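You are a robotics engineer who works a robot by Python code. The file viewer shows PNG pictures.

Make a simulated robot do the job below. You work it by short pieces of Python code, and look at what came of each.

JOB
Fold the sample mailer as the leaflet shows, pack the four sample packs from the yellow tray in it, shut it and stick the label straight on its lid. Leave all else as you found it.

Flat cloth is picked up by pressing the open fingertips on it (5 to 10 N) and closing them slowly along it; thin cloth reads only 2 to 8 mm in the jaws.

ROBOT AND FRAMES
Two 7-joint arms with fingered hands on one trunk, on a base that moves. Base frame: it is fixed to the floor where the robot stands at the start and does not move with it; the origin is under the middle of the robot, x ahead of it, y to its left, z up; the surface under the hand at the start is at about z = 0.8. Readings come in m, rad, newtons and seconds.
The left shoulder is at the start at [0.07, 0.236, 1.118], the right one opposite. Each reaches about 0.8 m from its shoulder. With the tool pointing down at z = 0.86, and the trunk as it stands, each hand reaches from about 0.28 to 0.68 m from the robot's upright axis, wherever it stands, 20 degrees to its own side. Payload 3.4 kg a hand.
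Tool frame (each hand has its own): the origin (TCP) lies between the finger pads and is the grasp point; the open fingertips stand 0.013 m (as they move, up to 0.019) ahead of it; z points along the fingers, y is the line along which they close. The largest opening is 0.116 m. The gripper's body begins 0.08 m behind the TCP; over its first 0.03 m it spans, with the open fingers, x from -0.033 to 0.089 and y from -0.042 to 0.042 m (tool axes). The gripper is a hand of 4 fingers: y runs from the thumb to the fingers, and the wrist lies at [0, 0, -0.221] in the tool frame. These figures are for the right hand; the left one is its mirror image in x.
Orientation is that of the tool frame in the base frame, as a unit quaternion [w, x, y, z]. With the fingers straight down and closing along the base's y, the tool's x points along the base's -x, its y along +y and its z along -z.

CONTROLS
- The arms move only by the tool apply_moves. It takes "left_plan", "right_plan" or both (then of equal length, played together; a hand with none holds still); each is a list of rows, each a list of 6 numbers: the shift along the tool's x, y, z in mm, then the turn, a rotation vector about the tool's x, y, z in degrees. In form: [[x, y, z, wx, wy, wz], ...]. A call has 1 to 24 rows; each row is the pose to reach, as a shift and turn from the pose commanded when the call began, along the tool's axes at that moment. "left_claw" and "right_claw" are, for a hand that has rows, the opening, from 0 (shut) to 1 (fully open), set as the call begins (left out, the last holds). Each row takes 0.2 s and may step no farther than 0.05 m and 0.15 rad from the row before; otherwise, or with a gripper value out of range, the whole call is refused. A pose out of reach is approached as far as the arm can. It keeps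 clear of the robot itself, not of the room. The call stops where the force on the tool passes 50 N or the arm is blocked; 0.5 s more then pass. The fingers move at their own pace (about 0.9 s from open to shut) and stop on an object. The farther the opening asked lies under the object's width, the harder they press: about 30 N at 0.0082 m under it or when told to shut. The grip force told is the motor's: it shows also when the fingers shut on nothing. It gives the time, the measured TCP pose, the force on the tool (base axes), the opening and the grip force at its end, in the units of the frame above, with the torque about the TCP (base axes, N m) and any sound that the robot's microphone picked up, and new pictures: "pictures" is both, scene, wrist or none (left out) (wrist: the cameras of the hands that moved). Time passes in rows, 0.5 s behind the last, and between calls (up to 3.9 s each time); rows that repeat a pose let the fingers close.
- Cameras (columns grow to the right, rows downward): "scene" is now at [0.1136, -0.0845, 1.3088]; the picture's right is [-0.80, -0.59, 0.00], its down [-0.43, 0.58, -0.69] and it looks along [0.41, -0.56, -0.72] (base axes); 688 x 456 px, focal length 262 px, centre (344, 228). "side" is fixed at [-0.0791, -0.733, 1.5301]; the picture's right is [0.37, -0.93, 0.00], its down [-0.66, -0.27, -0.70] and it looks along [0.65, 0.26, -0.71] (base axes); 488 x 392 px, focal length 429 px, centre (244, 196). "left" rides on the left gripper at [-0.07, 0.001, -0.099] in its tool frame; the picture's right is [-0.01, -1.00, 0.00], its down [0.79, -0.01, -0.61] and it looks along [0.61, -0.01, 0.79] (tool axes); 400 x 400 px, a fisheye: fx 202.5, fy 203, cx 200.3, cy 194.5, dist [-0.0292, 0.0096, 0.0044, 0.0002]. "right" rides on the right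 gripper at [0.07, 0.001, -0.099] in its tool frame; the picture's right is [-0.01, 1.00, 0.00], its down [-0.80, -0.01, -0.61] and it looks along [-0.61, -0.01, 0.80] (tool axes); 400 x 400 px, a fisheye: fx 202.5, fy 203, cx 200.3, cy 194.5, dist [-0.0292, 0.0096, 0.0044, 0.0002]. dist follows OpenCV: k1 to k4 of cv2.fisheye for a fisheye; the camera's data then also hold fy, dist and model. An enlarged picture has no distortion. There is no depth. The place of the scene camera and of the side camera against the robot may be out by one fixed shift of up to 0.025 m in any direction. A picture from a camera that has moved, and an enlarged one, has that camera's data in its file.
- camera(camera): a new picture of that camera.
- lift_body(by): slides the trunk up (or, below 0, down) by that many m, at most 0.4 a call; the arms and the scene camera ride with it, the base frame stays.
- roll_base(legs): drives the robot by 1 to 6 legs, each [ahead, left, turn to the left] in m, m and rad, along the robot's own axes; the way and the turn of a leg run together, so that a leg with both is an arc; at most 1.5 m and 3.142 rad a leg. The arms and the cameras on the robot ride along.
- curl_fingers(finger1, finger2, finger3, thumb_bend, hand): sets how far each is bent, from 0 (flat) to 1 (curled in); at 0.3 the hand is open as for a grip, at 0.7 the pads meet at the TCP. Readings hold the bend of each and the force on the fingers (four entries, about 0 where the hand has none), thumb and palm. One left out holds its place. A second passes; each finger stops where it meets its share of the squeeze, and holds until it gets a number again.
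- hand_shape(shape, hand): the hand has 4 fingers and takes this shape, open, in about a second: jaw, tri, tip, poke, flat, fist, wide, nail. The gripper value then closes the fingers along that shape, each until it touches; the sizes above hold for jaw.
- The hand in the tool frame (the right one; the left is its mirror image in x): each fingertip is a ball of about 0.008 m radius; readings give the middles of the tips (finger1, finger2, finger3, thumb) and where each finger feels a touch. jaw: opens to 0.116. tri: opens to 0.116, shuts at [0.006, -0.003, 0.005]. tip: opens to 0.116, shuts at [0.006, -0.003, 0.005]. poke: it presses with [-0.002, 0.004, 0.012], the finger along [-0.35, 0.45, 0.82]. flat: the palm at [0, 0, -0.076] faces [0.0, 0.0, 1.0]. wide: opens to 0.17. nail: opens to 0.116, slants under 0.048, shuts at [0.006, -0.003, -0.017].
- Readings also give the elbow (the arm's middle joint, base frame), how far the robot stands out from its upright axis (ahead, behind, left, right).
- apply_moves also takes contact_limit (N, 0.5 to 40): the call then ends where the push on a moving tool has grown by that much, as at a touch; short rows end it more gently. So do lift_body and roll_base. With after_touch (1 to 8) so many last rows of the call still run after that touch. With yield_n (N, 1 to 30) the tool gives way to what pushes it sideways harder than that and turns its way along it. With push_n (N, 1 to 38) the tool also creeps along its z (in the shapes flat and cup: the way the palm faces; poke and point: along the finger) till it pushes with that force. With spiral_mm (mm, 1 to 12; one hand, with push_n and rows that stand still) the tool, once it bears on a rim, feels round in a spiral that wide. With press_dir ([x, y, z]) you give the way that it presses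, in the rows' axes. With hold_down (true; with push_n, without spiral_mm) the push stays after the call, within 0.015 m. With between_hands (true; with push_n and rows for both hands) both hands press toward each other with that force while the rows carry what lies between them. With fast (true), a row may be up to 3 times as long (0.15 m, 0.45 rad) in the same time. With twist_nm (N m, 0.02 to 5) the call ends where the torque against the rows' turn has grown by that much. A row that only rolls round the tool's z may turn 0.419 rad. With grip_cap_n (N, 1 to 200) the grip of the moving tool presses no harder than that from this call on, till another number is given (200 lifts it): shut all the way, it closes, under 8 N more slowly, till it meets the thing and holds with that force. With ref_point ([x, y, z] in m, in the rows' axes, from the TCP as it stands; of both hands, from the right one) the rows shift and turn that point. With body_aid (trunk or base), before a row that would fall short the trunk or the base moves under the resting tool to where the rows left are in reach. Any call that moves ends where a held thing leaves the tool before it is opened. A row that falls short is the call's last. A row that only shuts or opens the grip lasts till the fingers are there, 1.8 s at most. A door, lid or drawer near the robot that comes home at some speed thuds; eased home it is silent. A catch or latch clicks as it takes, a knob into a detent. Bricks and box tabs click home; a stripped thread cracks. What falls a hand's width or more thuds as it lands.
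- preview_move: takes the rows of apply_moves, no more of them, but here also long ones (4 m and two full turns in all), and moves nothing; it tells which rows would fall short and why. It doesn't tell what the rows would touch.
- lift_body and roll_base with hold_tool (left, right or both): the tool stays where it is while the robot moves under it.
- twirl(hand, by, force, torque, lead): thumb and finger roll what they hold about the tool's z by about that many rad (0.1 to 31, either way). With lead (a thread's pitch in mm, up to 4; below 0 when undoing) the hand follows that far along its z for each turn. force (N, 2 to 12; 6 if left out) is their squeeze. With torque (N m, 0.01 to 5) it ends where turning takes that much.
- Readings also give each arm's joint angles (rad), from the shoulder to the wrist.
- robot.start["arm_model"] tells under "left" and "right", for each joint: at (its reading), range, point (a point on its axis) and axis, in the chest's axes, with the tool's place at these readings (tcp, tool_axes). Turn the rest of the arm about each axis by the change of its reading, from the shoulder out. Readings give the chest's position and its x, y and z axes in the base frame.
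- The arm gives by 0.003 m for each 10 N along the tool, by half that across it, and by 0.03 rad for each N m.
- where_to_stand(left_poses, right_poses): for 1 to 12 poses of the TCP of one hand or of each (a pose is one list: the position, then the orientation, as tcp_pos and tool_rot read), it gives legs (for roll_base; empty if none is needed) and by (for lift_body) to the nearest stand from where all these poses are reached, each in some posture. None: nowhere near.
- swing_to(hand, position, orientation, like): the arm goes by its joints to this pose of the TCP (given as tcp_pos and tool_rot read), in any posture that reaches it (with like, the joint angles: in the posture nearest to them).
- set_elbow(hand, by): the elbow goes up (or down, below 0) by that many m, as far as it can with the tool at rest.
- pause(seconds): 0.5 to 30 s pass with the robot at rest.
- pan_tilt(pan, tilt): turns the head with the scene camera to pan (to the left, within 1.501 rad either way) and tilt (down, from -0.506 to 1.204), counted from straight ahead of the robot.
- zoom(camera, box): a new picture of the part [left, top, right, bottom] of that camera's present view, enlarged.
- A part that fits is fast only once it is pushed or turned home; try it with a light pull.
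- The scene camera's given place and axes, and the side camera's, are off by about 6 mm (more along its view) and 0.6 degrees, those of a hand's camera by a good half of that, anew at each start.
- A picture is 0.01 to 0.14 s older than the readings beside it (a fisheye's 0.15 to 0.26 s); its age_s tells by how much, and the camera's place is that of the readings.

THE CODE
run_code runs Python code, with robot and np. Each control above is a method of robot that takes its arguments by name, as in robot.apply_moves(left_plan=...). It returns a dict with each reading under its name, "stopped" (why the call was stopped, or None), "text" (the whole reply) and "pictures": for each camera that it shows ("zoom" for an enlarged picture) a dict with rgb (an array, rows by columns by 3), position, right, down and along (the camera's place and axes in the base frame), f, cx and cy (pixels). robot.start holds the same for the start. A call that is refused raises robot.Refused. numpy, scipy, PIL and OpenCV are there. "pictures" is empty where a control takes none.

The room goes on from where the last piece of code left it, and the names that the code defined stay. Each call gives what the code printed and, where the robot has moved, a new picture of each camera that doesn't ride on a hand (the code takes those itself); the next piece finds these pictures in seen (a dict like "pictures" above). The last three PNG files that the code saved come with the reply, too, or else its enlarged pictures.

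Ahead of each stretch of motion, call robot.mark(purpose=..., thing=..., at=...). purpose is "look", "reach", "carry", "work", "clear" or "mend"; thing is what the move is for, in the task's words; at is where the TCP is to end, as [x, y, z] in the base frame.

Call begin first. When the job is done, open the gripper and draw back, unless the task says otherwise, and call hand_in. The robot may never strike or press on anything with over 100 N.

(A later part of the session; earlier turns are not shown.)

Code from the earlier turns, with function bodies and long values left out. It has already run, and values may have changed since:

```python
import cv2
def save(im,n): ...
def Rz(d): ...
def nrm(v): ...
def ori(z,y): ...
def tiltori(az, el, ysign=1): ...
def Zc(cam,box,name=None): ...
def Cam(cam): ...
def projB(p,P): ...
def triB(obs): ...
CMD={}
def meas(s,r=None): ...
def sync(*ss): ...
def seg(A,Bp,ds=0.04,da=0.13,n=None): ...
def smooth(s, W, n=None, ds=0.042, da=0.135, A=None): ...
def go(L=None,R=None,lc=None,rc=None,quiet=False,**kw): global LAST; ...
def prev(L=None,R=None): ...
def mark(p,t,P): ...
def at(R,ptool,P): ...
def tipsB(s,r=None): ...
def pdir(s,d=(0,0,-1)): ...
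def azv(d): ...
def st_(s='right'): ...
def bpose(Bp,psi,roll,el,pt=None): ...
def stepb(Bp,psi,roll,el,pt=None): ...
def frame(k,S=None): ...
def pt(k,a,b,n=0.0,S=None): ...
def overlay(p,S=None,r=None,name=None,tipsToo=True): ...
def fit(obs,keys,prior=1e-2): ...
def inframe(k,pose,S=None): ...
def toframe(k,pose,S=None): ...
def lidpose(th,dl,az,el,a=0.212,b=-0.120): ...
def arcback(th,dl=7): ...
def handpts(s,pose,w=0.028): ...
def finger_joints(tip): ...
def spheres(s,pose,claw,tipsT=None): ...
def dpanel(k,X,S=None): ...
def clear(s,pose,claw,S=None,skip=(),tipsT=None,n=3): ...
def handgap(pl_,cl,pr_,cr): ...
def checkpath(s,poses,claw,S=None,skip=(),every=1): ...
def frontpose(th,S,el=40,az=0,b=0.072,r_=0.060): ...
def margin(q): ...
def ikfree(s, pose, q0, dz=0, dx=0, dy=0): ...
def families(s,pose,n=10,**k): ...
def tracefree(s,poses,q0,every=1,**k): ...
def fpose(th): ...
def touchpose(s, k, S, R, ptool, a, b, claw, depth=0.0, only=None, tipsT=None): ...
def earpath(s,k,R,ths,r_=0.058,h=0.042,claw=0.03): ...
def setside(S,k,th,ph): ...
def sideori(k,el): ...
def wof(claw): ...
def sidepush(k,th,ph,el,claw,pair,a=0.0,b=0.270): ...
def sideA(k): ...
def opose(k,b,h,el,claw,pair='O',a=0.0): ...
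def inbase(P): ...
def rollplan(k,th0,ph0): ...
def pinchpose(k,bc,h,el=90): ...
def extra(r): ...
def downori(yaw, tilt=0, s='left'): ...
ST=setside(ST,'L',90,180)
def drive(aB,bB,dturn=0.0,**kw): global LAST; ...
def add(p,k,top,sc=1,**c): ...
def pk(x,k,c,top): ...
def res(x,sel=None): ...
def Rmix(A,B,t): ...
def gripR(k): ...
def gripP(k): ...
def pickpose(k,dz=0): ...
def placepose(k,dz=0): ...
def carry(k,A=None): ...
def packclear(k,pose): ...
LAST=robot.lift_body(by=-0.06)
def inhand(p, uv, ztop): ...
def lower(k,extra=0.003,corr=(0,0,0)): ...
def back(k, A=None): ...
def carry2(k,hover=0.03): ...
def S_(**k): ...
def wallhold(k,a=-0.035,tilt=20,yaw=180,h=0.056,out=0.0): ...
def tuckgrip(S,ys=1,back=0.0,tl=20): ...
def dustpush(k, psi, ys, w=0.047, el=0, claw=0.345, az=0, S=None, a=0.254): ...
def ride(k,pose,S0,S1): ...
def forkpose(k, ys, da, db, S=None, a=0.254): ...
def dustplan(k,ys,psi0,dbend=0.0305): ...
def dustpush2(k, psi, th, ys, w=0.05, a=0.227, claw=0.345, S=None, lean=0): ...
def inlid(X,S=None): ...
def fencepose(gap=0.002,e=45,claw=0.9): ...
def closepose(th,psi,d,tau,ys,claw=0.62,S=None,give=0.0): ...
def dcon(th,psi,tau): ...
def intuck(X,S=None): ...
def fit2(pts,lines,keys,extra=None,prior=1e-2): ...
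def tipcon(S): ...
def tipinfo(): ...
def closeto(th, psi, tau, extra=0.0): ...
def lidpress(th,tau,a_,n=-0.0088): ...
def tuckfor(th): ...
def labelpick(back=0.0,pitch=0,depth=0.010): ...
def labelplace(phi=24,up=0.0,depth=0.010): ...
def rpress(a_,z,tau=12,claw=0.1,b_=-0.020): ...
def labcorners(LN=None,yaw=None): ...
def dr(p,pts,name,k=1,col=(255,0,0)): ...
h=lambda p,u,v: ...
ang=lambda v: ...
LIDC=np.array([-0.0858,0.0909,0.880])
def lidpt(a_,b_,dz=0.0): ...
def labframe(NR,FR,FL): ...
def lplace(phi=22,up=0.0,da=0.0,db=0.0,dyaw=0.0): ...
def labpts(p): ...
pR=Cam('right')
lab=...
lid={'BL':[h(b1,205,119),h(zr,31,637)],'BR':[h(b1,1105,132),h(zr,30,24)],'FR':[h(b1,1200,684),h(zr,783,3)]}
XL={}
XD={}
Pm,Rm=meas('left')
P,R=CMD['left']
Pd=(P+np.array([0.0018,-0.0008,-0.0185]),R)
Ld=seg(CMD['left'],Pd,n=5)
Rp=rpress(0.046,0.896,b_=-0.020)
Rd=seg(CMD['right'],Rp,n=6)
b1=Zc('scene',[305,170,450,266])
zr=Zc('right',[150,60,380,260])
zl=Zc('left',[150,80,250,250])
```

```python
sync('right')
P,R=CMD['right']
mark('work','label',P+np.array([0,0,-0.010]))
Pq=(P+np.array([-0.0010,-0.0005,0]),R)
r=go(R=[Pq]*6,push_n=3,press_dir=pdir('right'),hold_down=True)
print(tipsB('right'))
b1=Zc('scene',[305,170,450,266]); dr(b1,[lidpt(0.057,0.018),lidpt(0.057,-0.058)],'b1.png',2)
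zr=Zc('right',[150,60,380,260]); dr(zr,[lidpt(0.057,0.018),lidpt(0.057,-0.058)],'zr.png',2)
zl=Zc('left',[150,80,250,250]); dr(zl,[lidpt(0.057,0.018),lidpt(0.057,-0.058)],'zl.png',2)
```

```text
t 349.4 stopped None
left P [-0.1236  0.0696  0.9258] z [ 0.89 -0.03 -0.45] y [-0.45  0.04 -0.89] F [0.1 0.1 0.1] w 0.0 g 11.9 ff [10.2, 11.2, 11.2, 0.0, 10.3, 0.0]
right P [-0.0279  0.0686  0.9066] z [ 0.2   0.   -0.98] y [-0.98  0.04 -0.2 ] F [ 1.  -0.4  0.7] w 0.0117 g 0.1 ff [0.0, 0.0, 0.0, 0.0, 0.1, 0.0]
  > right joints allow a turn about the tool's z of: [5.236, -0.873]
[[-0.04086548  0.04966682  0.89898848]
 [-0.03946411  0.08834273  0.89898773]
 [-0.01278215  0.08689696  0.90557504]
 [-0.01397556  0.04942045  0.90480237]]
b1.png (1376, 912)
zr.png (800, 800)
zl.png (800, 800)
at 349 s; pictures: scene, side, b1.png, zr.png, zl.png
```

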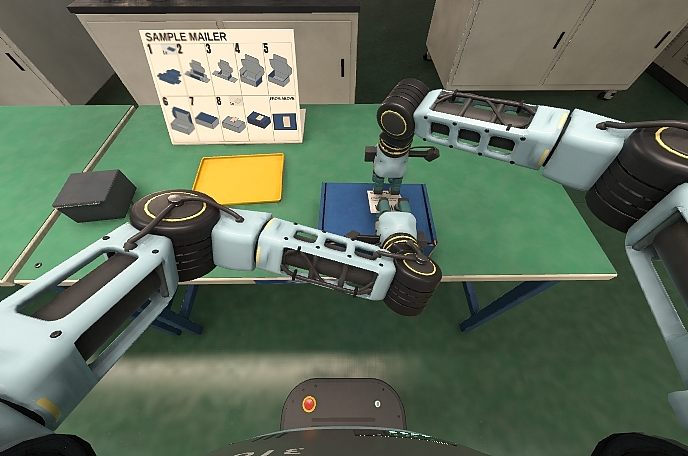

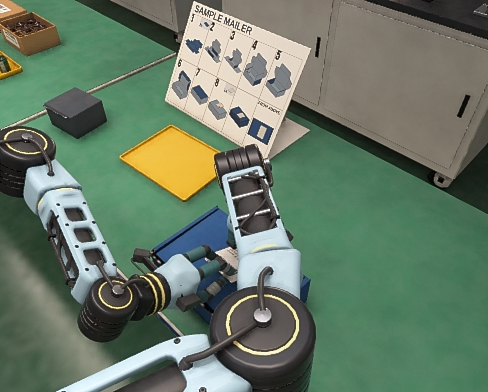

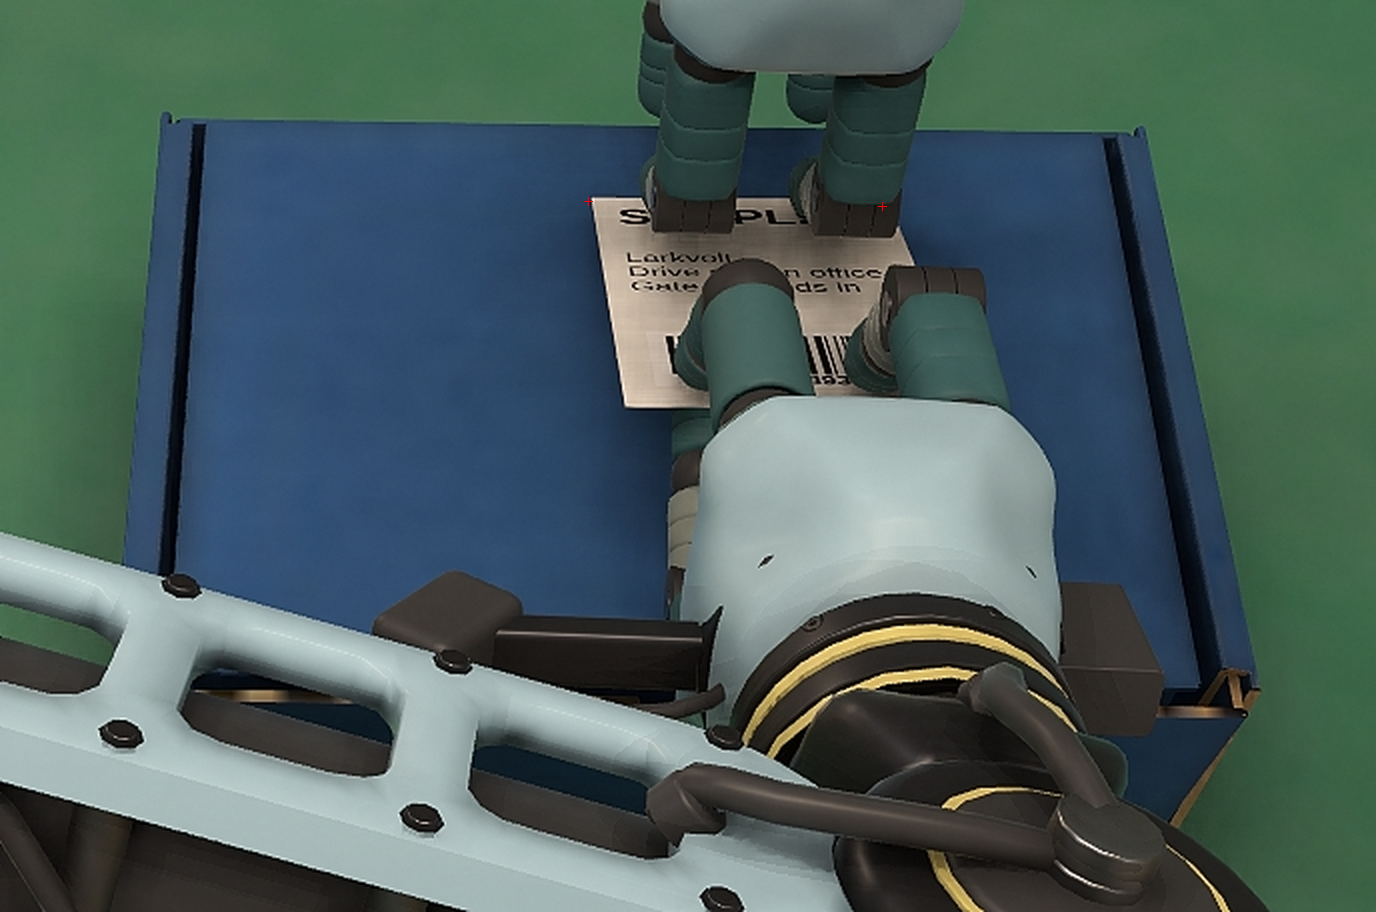

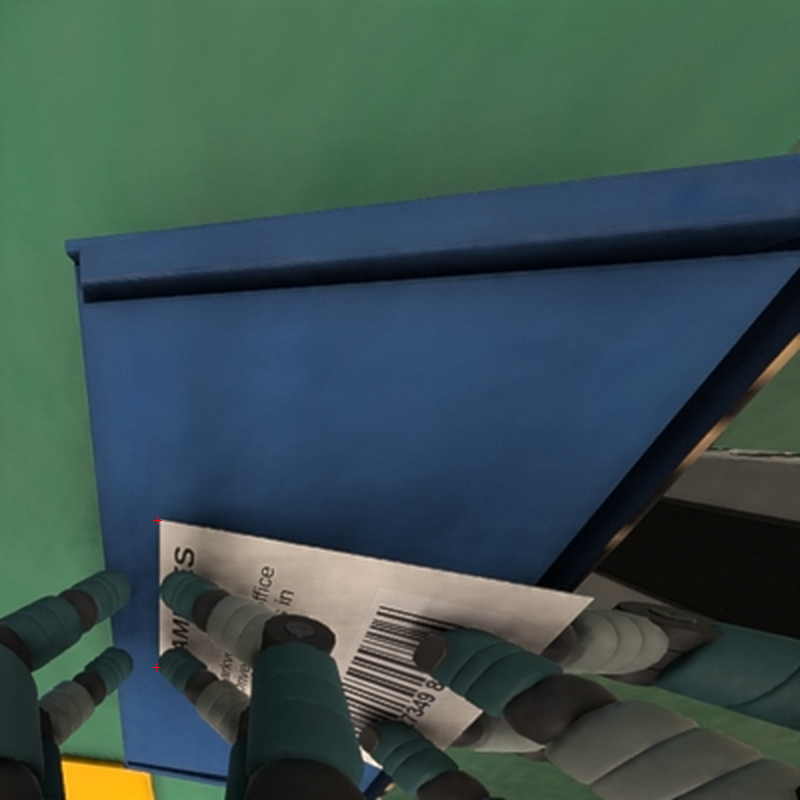

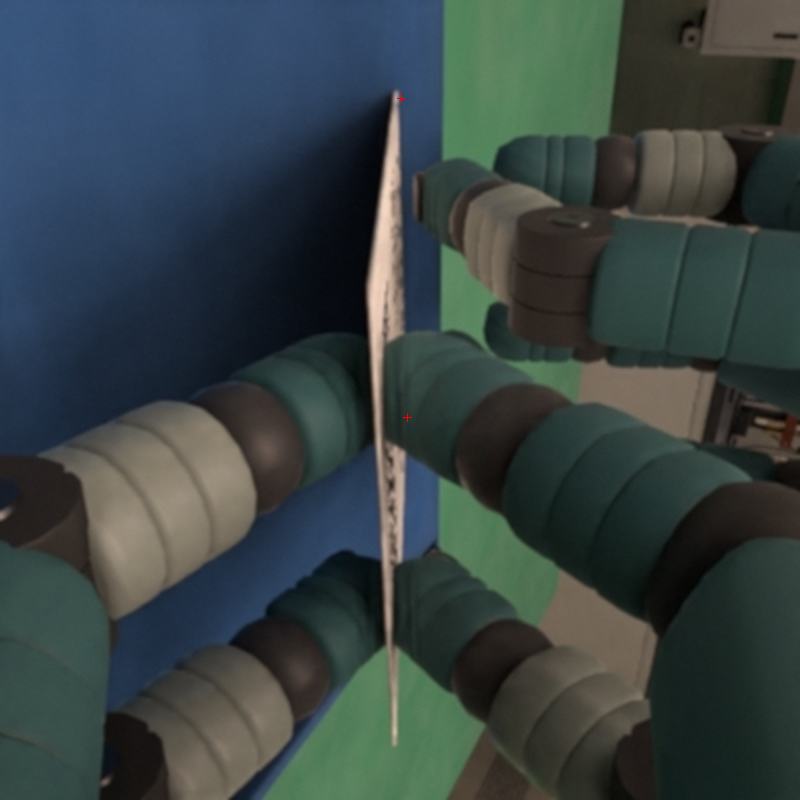

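```python
sync('right')
r=go(R=[CMD['right']]*8,push_n=3.5,press_dir=pdir('right'),hold_down=True)
print(tipsB('right'), r.get('right_mean force'))
b1=Zc('scene',[305,170,450,266]); dr(b1,[lidpt(0.057,0.018),lidpt(0.057,-0.058)],'b1.png',2)
zr=Zc('right',[150,60,380,260]); dr(zr,[lidpt(0.057,0.018),lidpt(0.057,-0.058)],'zr.png',2)
zl=Zc('left',[150,80,250,250]); dr(zl,[lidpt(0.057,0.018),lidpt(0.057,-0.058)],'zl.png',2)
```

```text
t 351.1 stopped None
left P [-0.1238  0.0696  0.9257] z [ 0.89 -0.03 -0.45] y [-0.45  0.04 -0.89] F [-1.3 -0.3 -0.2] w 0.0 g 12.1 ff [10.0, 11.9, 10.6, 0.1, 11.0, 0.1]
right P [-0.0264  0.0695  0.8998] z [ 0.2   0.   -0.98] y [-0.98  0.04 -0.2 ] F [ 1.2 -0.4  2.8] w 0.0122 g 0.0 ff [2.0, 0.9, 0.1, 0.0, 0.0, 0.0]
  > right joints allow a turn about the tool's z of: [5.236, -0.873]
[[-0.03766754  0.05042577  0.89284946]
 [-0.03765041  0.08854347  0.89398988]
 [-0.01128374  0.08772446  0.89877504]
 [-0.01247715  0.05024795  0.89800237]] [0.37, 0.05, 1.35]
b1.png (1376, 912)
zr.png (800, 800)
zl.png (800, 800)
at 351 s; pictures: scene, side, b1.png, zr.png, zl.png
```

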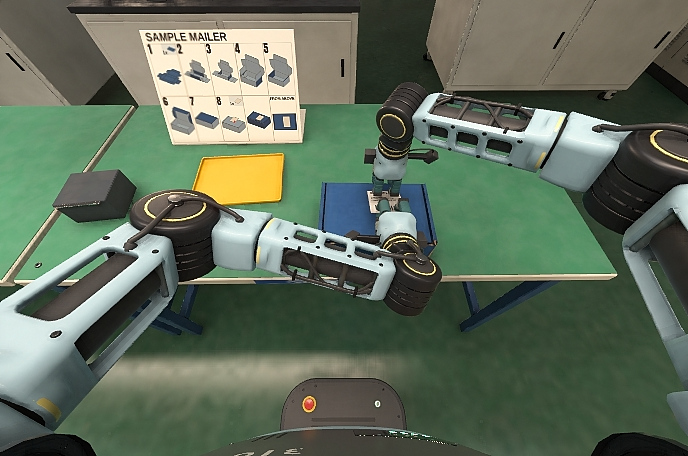

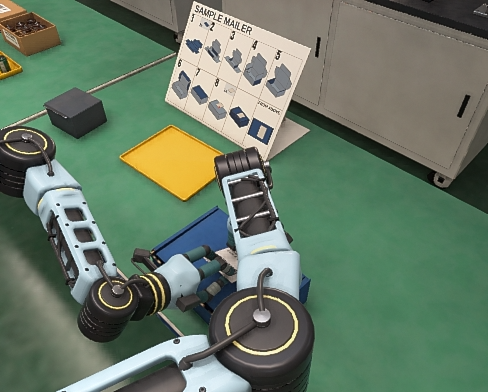

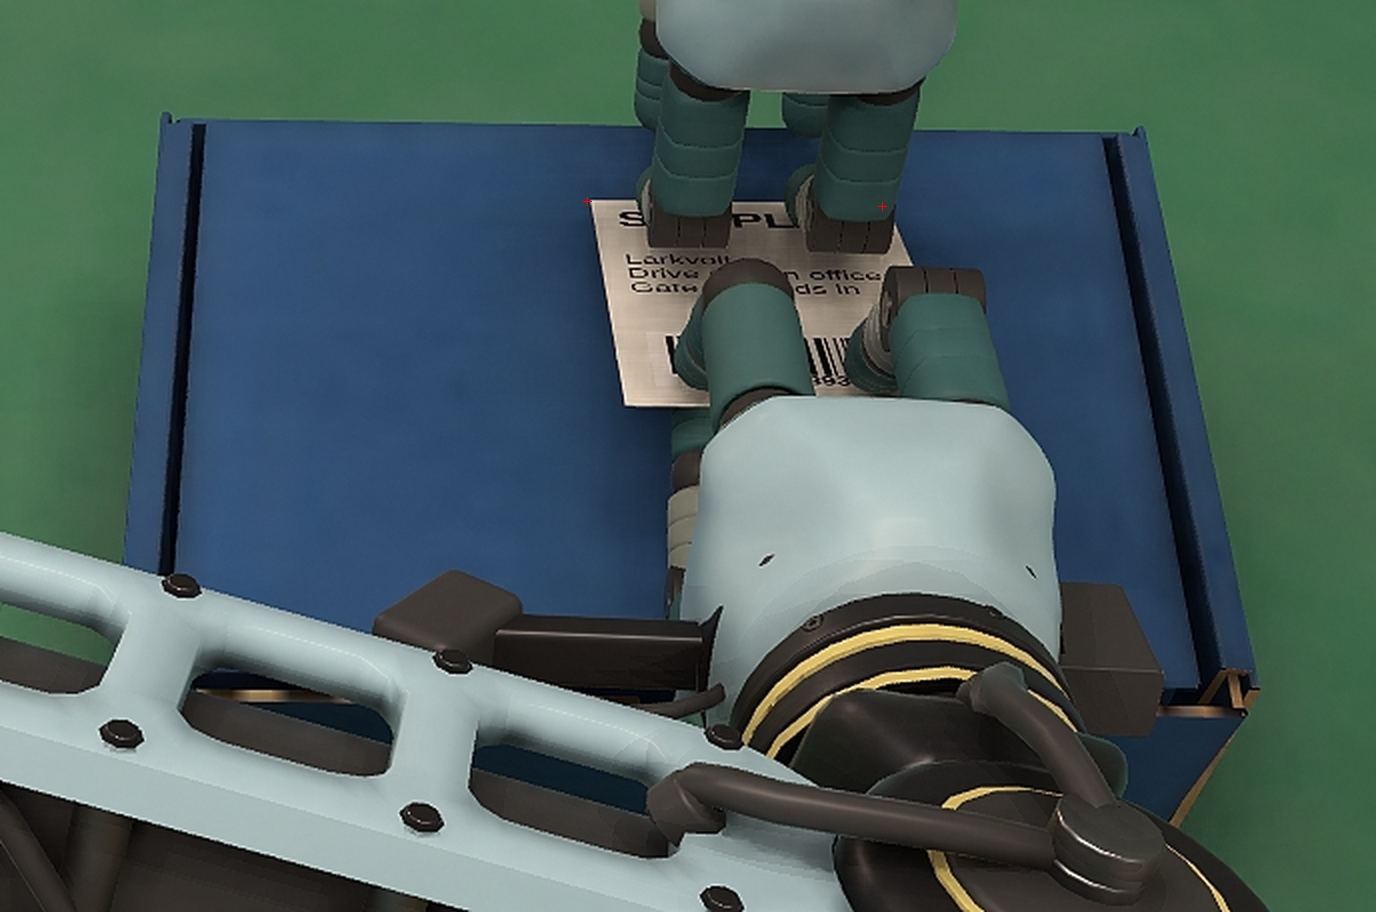

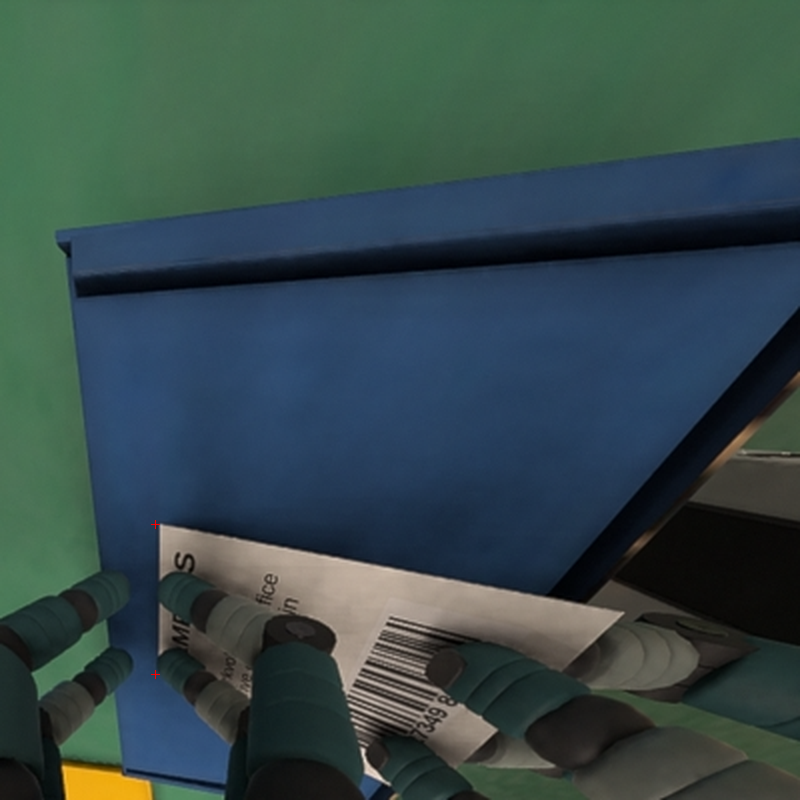

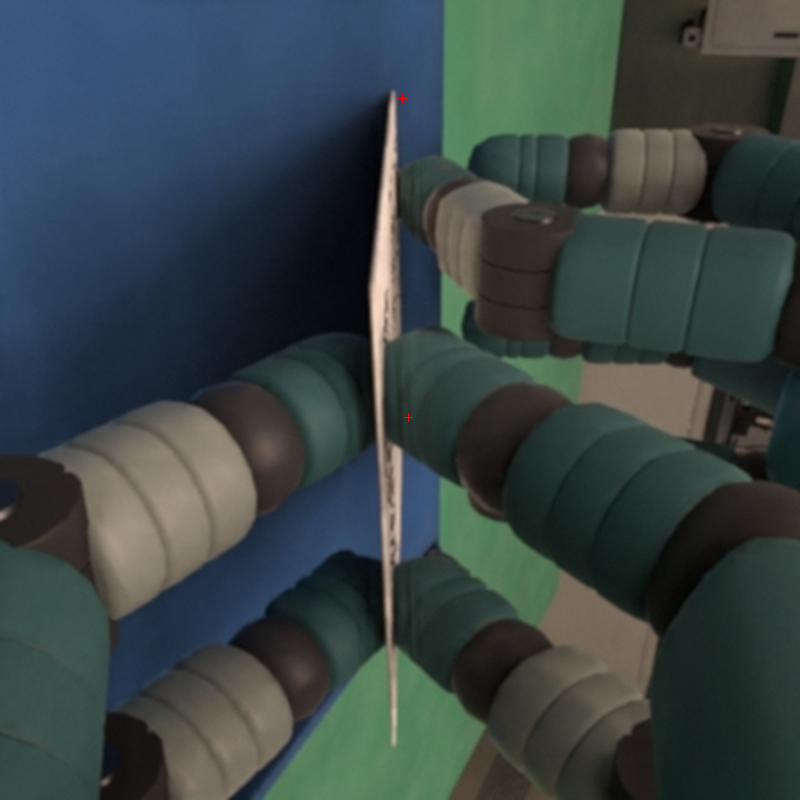

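```python
sync('left'); P,R=CMD['left']; u=azv(ST['yaw'])
Lr=[(P-u*d+np.array([0,0,z]),R) for d,z in ((0.0,0),(0.002,0),(0.007,-0.001),(0.014,-0.002),(0.022,-0.002),(0.031,-0.001),(0.043,0.001),(0.058,0.006))]
for p in Lr: print(clear('left',p,0.11,n=1),end=' ')
rr=prev(L=Lr)
if 'every row is in reach' in rr['text']:
    mark('clear','label',Lr[-1][0])
    r=go(L=Lr,lc=0.11)
    print(tipsB('right'))
    T4=[lidpt(0.057,0.018),lidpt(0.057,-0.058),lidpt(-0.057,0.018),lidpt(-0.057,-0.058)]
    b1=Zc('scene',[305,170,450,266]); dr(b1,T4,'b1.png',2)
    zr=Zc('right',[150,60,380,260]); dr(zr,T4,'zr.png',2)
    zl=Zc('left',[90,60,270,250]); dr(zl,T4,'zl.png',2)
```

```text
[(12.5, 'front', 'pip1')] [(12.3, 'front', 'pip1')] [(11.5, 'front', 'pip1')] [(12.7, 'front', 'pip1')] [(14.3, 'front', 'mid1')] [(17.8, 'front', 'mid1')] [(21.7, 'front', 'dip1')] [(28.3, 'front', 'tip1')] every row is in reach
left fingertips at the last pose, as now bent (base frame): [[0.259, -0.489, 0.925], [0.244, -0.524, 0.926], [0.248, -0.526, 0.936], [0.263, -0.491, 0.935]]
t 354.0 stopped None
left P [-0.1821  0.0701  0.9331] z [ 0.89 -0.03 -0.45] y [-0.45  0.04 -0.89] F [-0.2 -0.5  0.2] w 0.0131 g 0.1 ff [0.1, 0.0, 0.1, 0.0, 0.0, 0.0]
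right P [-0.0281  0.07    0.8984] z [ 0.2   0.   -0.98] y [-0.98  0.04 -0.2 ] F [ 0.4 -0.4  0.3] w 0.0118 g 0.1 ff [0.8, 0.1, 0.0, 0.1, 0.0, 0.0]
  > left joints allow a turn about the tool's z of: [2.269, -3.665]
[[-0.04060664  0.05127642  0.88955912]
 [-0.03991962  0.08896779  0.89083914]
 [-0.01299558  0.08821394  0.89737504]
 [-0.01418899  0.05073743  0.89660237]]
b1.png (1376, 912)
zr.png (800, 800)
zl.png (800, 800)
at 354 s; pictures: scene, side, b1.png, zr.png, zl.png
```

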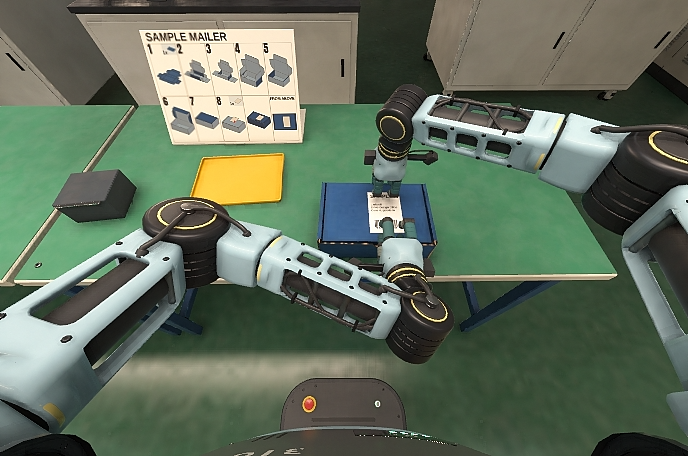

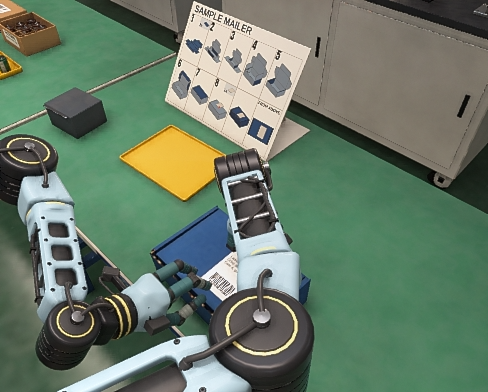

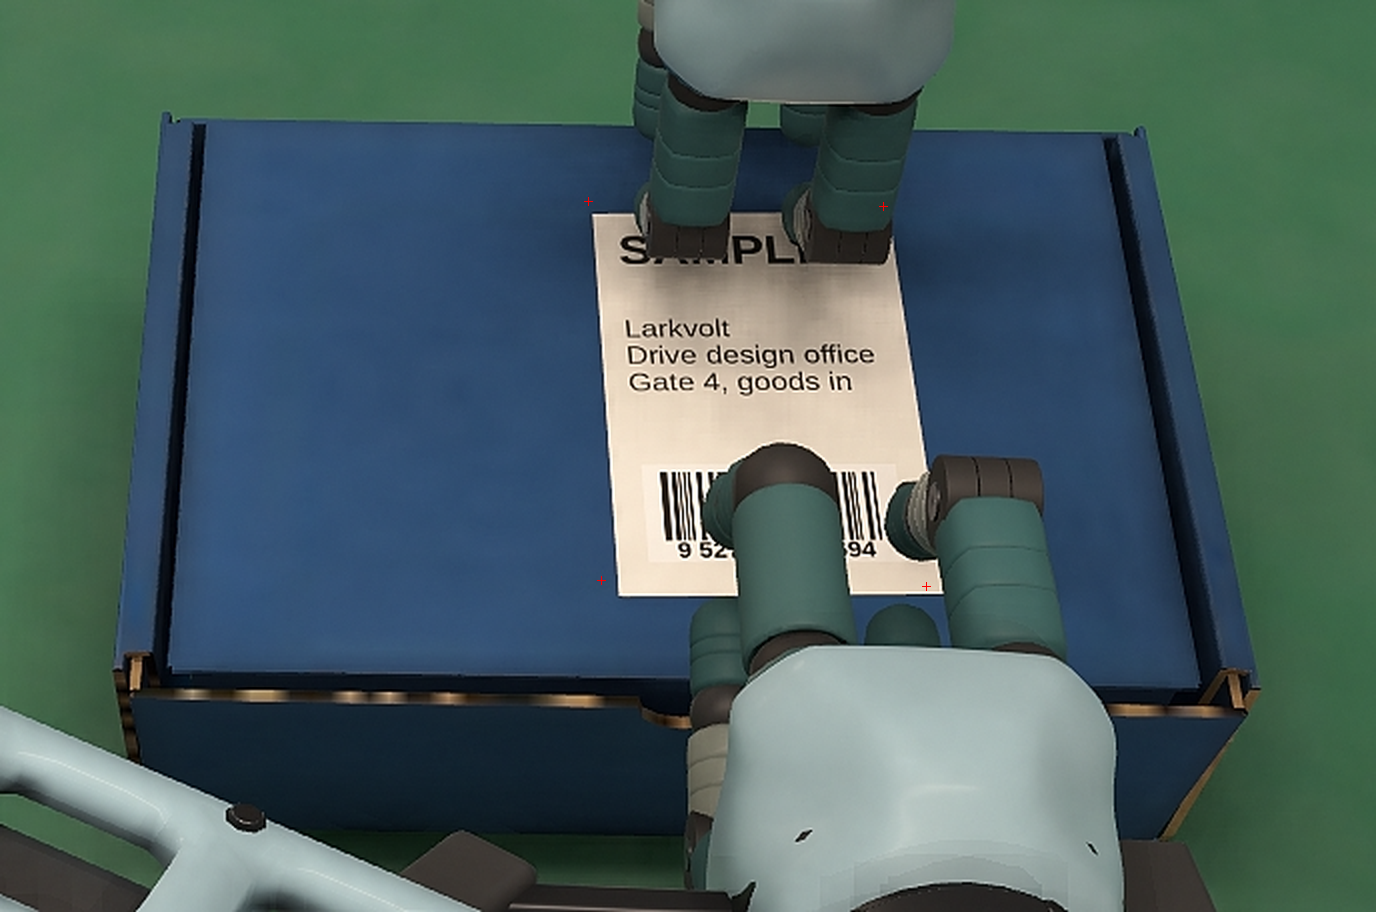

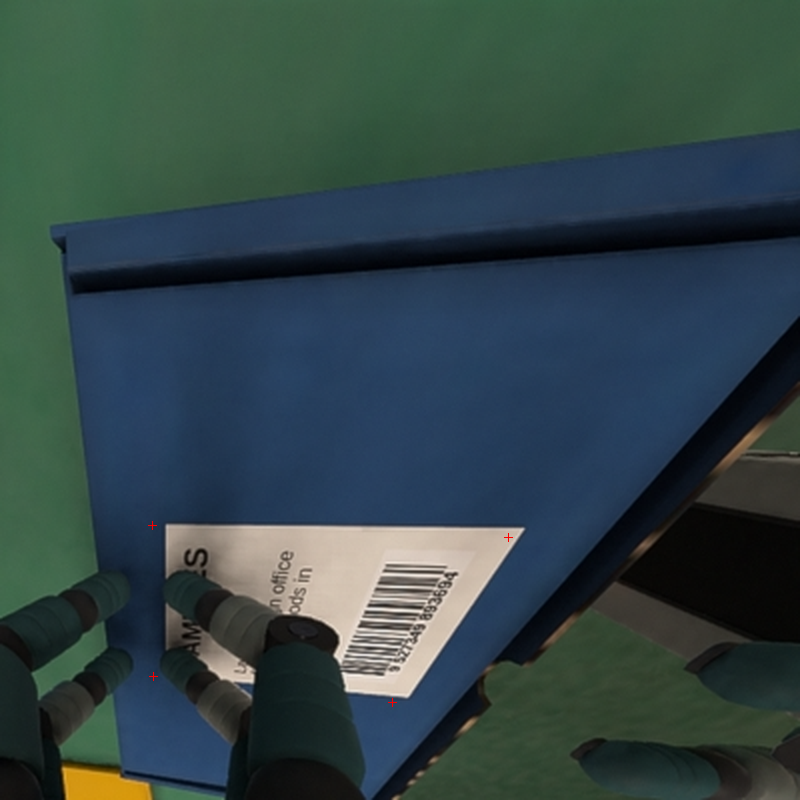

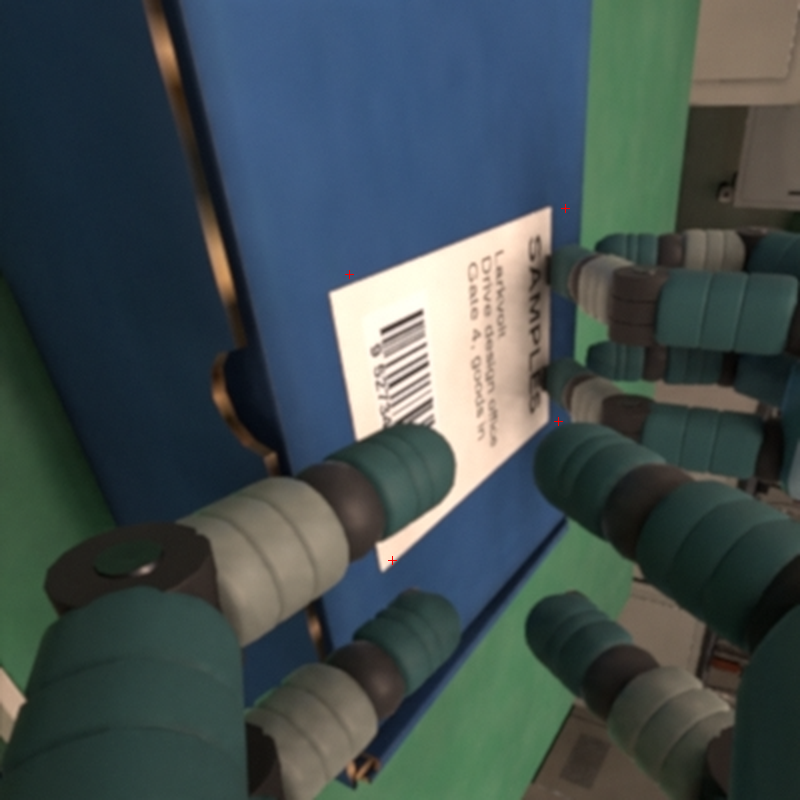

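```python
def lidview(p,res=0.0002):
    # picture rectified on the lid's plane, in lid axes
    A=np.arange(0.10,-0.10,-res); Bb=np.arange(0.14,-0.14,-res); X,Y=np.meshgrid(A,Bb,indexing='ij')
    P=LIDC+np.stack([X,Y,0*X],-1)@Rz(ST['yaw']).T; P[...,2]=0.8798+0.036*X
    uv=np.nan_to_num(projB(p,P),nan=-100).astype(np.float32)
    return cv2.remap(p['rgb'],uv[...,0]-0.5,uv[...,1]-0.5,cv2.INTER_CUBIC)
def edgefit(im,p0,p1,half=12,sign=1,n=60):
    g=im.astype(np.float32).mean(2); g=cv2.GaussianBlur(g,(0,0),1.2); p0=np.array(p0,float); p1=np.array(p1,float); d=nrm(p1-p0); nn=np.array([-d[1],d[0]]); out=[]
    s=np.arange(-half,half+0.01,0.25)
    for t in np.linspace(0,1,n):
        c=p0+(p1-p0)*t; q=(c[None]+s[:,None]*nn[None]).astype(np.float32)
        v=cv2.remap(g,q[:,0:1],q[:,1:2],cv2.INTER_LINEAR)[:,0]; dv=np.abs(np.gradient(v)) if sign==0 else sign*np.gradient(v); w=np.maximum(dv-0.6*dv.max(),0); out.append(c+nn*(w@s)/w.sum())
    out=np.array(out); keep=np.ones(n,bool)
    for _ in range(4):
        m=out[keep].mean(0); U,S_v,Vt=np.linalg.svd(out[keep]-m); e=(out-m)@Vt[1]; keep=np.abs(e)<max(0.6,2*np.median(np.abs(e)))
    dd=Vt[0]*np.sign(Vt[0]@d); return m,dd,int(keep.sum())
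b1=Zc('scene',[305,170,450,266]); im=lidview(b1); save(im,'lv.png'); print(im.shape)
```

```text
(1000, 1400, 3)
at 354 s; pictures: lv.png
```

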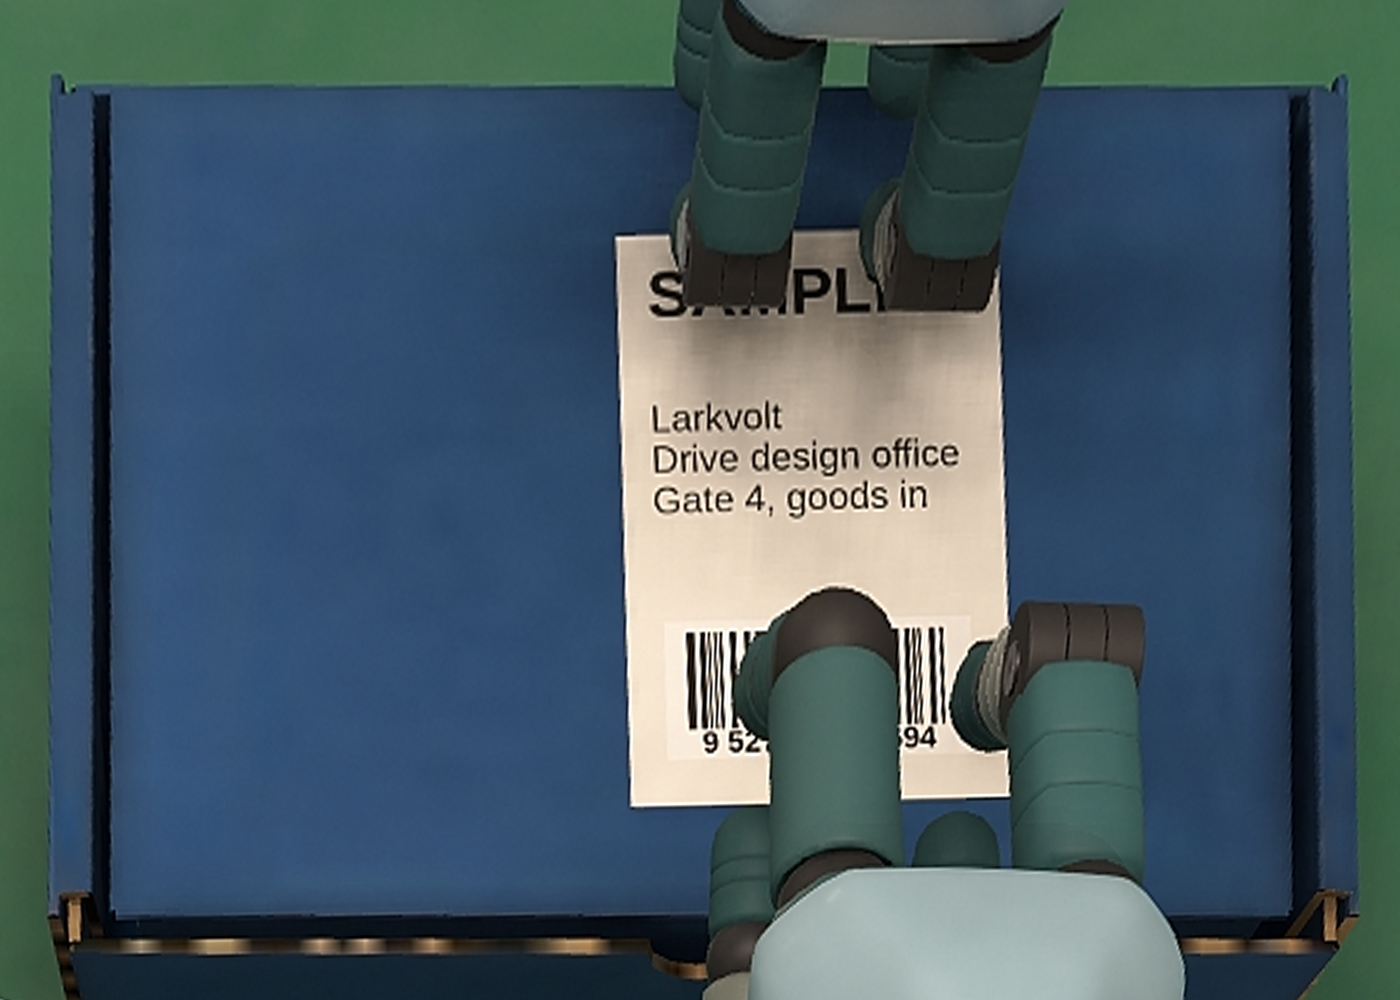

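```python
sync()
LABC=(-0.003,-0.0224)
def r4(a_,b_,dz,dyaw=0.0):
    Y=Rz(ST['yaw']+dyaw); t=np.radians(2.0)
    R1=ori(Y@[np.sin(t),0,-np.cos(t)],Y@[-np.cos(t),0,-np.sin(t)])
    return at(R1,[0,0,0.005],lidpt(a_,b_,0.008+dz))
B0=CMD['right']; A0=CMD['left']
Rt=r4(*LABC,0.003,1.0)
Rc=smooth('right',[(B0[0]+np.array([0,0,0.008]),B0[1]),(B0[0]+np.array([-0.022,0,0.018]),Rmix(B0[1],Rt[1],0.5)),(Rt[0]+np.array([0.004,0,0.012]),Rt[1]),Rt],ds=0.012,da=0.05)
Lend=(np.array([-0.17,0.34,1.0]),tiltori(-25,38,1))
Lc=smooth('left',[(A0[0]+np.array([-0.004,0.04,0.022]),A0[1]),(np.array([-0.175,0.22,0.985]),tiltori(-14,33,1)),Lend],ds=0.036)
print(len(Rc),len(Lc),Rt[0])
n=max(len(Rc),len(Lc)); Rc2=Rc+[Rc[-1]]*(n-len(Rc)); Lc2=Lc+[Lc[-1]]*(n-len(Lc))
for pl,pr in zip(Lc2,Rc2): print(handgap(pl,0.4,pr,0.6),clear('left',pl,0.4,n=1),clear('right',pr,0.6,n=1))
rr=prev(L=Lc,R=Rc)
q=tracefree('left',Lc,LAST['left_joint angles'],every=2)
```

```text
7 8 [-0.0896766   0.06860772  0.89568895]
(68.8, 'tip2', 'pip1') [(36.7, 'front', 'tip1')] [(6.8, 'lid', 'tip0')]
(63.5, 'tip2', 'pip1') [(48.7, 'front', 'tip0')] [(14.9, 'lid', 'tip0')]
(68.1, 'tip2', 'palm') [(57.6, 'front', 'tip0')] [(18.7, 'lid', 'tip0')]
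(82.7, 'tip2', 'palm') [(64.9, 'front', 'tip0')] [(18.8, 'lid', 'tip0')]
(101.8, 'tip2', 'box') [(72.7, 'front', 'tip1')] [(17.3, 'lid', 'tip0')]
(126.6, 'tip2', 'box') [(84.4, 'sideL', 'tip1')] [(14.1, 'lid', 'tip0')]
(156.7, 'tip2', 'box') [(105.9, 'sideL', 'tip1')] [(2.8, 'lid', 'tip0')]
(189.1, 'tip2', 'box') [(133.1, 'sideL', 'tip1')] [(2.8, 'lid', 'tip0')]
left hand would fall short: row 5, 6, 7, 8 (row 5: joint 4 at its end (1 is at the shoulder); short by 0.013 m and 0.017 rad; the last pose is in reach with the trunk moved by 0.1 m; with body_aid the robot looks for a place from which the rows are in reach)
left fingertips at the last pose, as now bent (base frame): [[0.372, -0.243, 0.986], [0.345, -0.27, 0.985], [0.356, -0.282, 1.009], [0.385, -0.257, 1.008]]
right fingertips at the last pose, as now bent (base frame): [[0.316, -0.557, 0.888], [0.33, -0.522, 0.888], [0.356, -0.532, 0.89], [0.341, -0.567, 0.89]]
    0 [ 1.6  -0.09 -2.03  2.01  0.48 -1.8  -0.96] 0.001 0.21 [-0.26  0.35  1.18]
    2 [ 1.84  0.18 -2.12  2.32  0.5  -1.6  -0.92] 0.0 0.2 [-0.26  0.43  1.24]
    4 [ 1.66  0.72 -1.97  2.5   0.36 -1.44 -1.38] 0.114 0.01 [-0.31  0.56  1.2 ]
    6 [ 0.37  0.95 -0.5   2.5   0.73 -1.34 -2.49] 0.411 0.01 [-0.44  0.62  1.04]
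    7 [ 0.21  1.32 -0.33  2.5   0.96 -0.94 -2.54] 0.326 0.01 [-0.49  0.67  1.12]
at 354 s; pictures: scene, side
```

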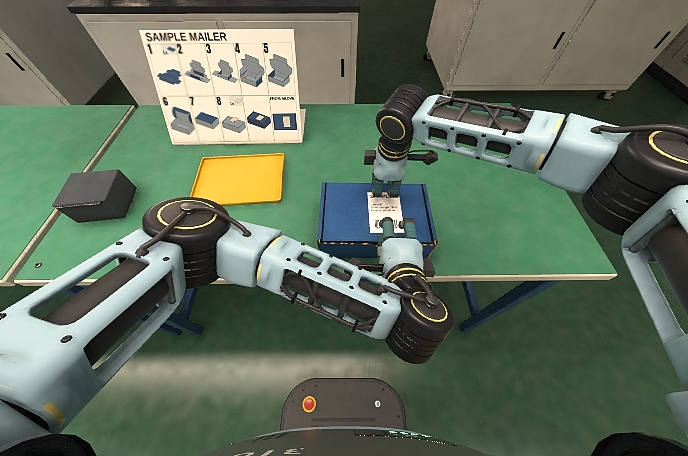

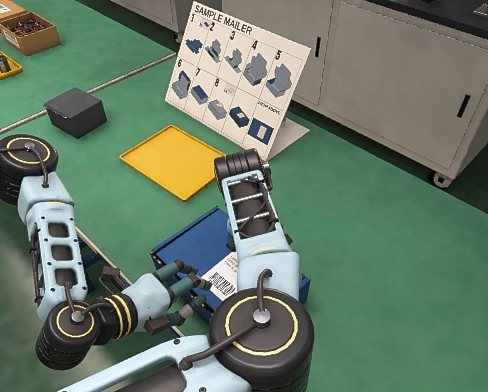

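```python
Lend=(np.array([-0.09,0.37,0.98]),tiltori(-20,42,1))
Lc=smooth('left',[(A0[0]+np.array([0.0,0.04,0.020]),A0[1]),(np.array([-0.135,0.22,0.975]),tiltori(-10,34,1)),Lend],ds=0.036)
R1c=[(B0[0]+np.array([0,0,z]),B0[1]) for z in (0.004,0.010)]
R2c=smooth('right',[(B0[0]+np.array([-0.026,0,0.017]),Rmix(B0[1],Rt[1],0.5)),(Rt[0]+np.array([0.003,0,0.010]),Rt[1]),Rt],ds=0.012,da=0.05,A=R1c[-1])
Rc=R1c+R2c
print(len(Rc),len(Lc))
n=max(len(Rc),len(Lc)); Rc2=Rc+[Rc[-1]]*(n-len(Rc)); Lc2=Lc+[Lc[-1]]*(n-len(Lc))
for pl,pr in zip(Lc2,Rc2): print(handgap(pl,0.4,pr,0.6),clear('left',pl,0.4,n=1),clear('right',pr,0.6,n=1))
rr=prev(L=Lc,R=Rc)
q=tracefree('left',Lc,LAST['left_joint angles'],every=2)
```

```text
8 9
(68.3, 'tip2', 'prox1') [(34.5, 'front', 'tip1')] [(-0.0, 'lid', 'tip0')]
(66.2, 'tip2', 'palm') [(43.4, 'front', 'tip1')] [(6.0, 'lid', 'tip0')]
(60.0, 'tip2', 'palm') [(49.4, 'front', 'tip1')] [(12.7, 'lid', 'tip0')]
(69.4, 'tip2', 'box') [(54.7, 'spineL', 'tip0')] [(16.9, 'lid', 'tip0')]
(82.3, 'tip2', 'box') [(57.7, 'innerL', 'tip1')] [(18.0, 'lid', 'tip0')]
(108.3, 'tip2', 'box') [(65.4, 'sideL', 'tip1')] [(16.6, 'lid', 'tip0')]
(140.7, 'tip2', 'box') [(86.0, 'sideL', 'tip1')] [(13.2, 'lid', 'tip0')]
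(174.6, 'tip2', 'box') [(113.8, 'sideL', 'tip1')] [(2.8, 'lid', 'tip0')]
(209.4, 'tip2', 'box') [(145.0, 'table', 'tip0')] [(2.8, 'lid', 'tip0')]
every row is in reach
left fingertips at the last pose, as now bent (base frame): [[0.455, -0.244, 0.967], [0.43, -0.273, 0.966], [0.444, -0.285, 0.988], [0.47, -0.257, 0.988]]
right fingertips at the last pose, as now bent (base frame): [[0.316, -0.557, 0.888], [0.33, -0.522, 0.888], [0.356, -0.532, 0.89], [0.341, -0.567, 0.89]]
    0 [ 1.59 -0.07 -2.03  2.    0.47 -1.79 -0.97] 0.001 0.22 [-0.26  0.36  1.18]
    2 [ 1.8   0.2  -2.11  2.25  0.5  -1.58 -0.97] 0.0 0.27 [-0.26  0.43  1.23]
    4 [ 1.65  0.69 -1.97  2.36  0.36 -1.36 -1.37] 0.0 0.16 [-0.3   0.56  1.19]
    6 [ 1.69  1.03 -1.97  2.37  0.46 -1.05 -1.68] 0.0 0.14 [-0.37  0.63  1.19]
    8 [ 1.74  1.29 -1.97  2.29  0.75 -0.78 -2.12] 0.0 0.23 [-0.43  0.66  1.19]
at 354 s; pictures: scene, side
```

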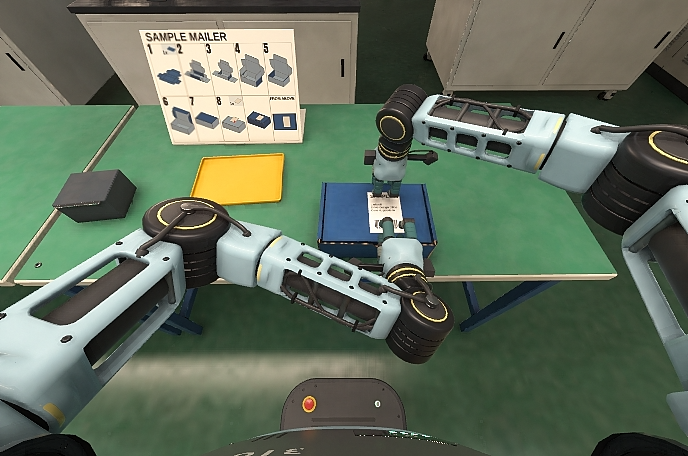

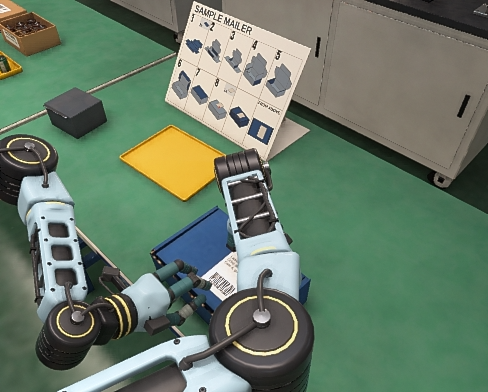

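```python
mark('reach','label',Rt[0])
R1c=[(B0[0]+np.array([0,0,z]),B0[1]) for z in (0.005,0.011,0.017)]
r=go(L=Lc[:3],R=R1c,lc=0.5,quiet=True)
sync('right'); B1=CMD['right']; print('lifted to',B1[0])
R2c=smooth('right',[(np.array([B1[0][0]-0.028,B1[0][1],0.914]),Rmix(B1[1],Rt[1],0.55)),(Rt[0]+np.array([0.003,0,0.009]),Rt[1]),Rt],n=6)
r=go(L=Lc[3:],R=R2c,rc=0.6)
print(meas('right')[0]-Rt[0],tipsB('right'))
b1=Zc('scene',[305,170,450,266]); im=lidview(b1); save(im,'lv.png')
zr=Zc('right',[70,60,330,280]); dr(zr,T4,'zr.png',2)
```

```text
lifted to [-0.02721232  0.0690326   0.914     ]
t 357.6 stopped None
left P [-0.0912  0.3718  0.981 ] z [ 0.7  -0.25 -0.67] y [-0.63  0.23 -0.74] F [ 0.4  0.7 -0.5] w 0.0575 g 0.0 ff [0.0, 0.0, 0.0, 0.1, 0.1, 0.0]
right P [-0.0889  0.071   0.8957] z [ 0.04 -0.   -1.  ] y [-1.    0.02 -0.04] F [ 0.5 -1.1  0.4] w 0.0694 g 0.2 ff [0.0, 0.0, 0.1, 0.0, 0.0, 0.0]
  > left joints allow a turn about the tool's z of: [0.873, -6.283]
  > right joints allow a turn about the tool's z of: [5.061, -0.873]
[7.61373867e-04 2.35400525e-03 1.10458649e-05] [[-0.13119832  0.05160941  0.88918249]
 [-0.12976817  0.09079095  0.88873376]
 [-0.04664919  0.08959366  0.89221097]
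 [-0.04587977  0.05097826  0.89294498]]
zr.png (800, 800)
at 358 s; pictures: scene, side, lv.png, zr.png
```

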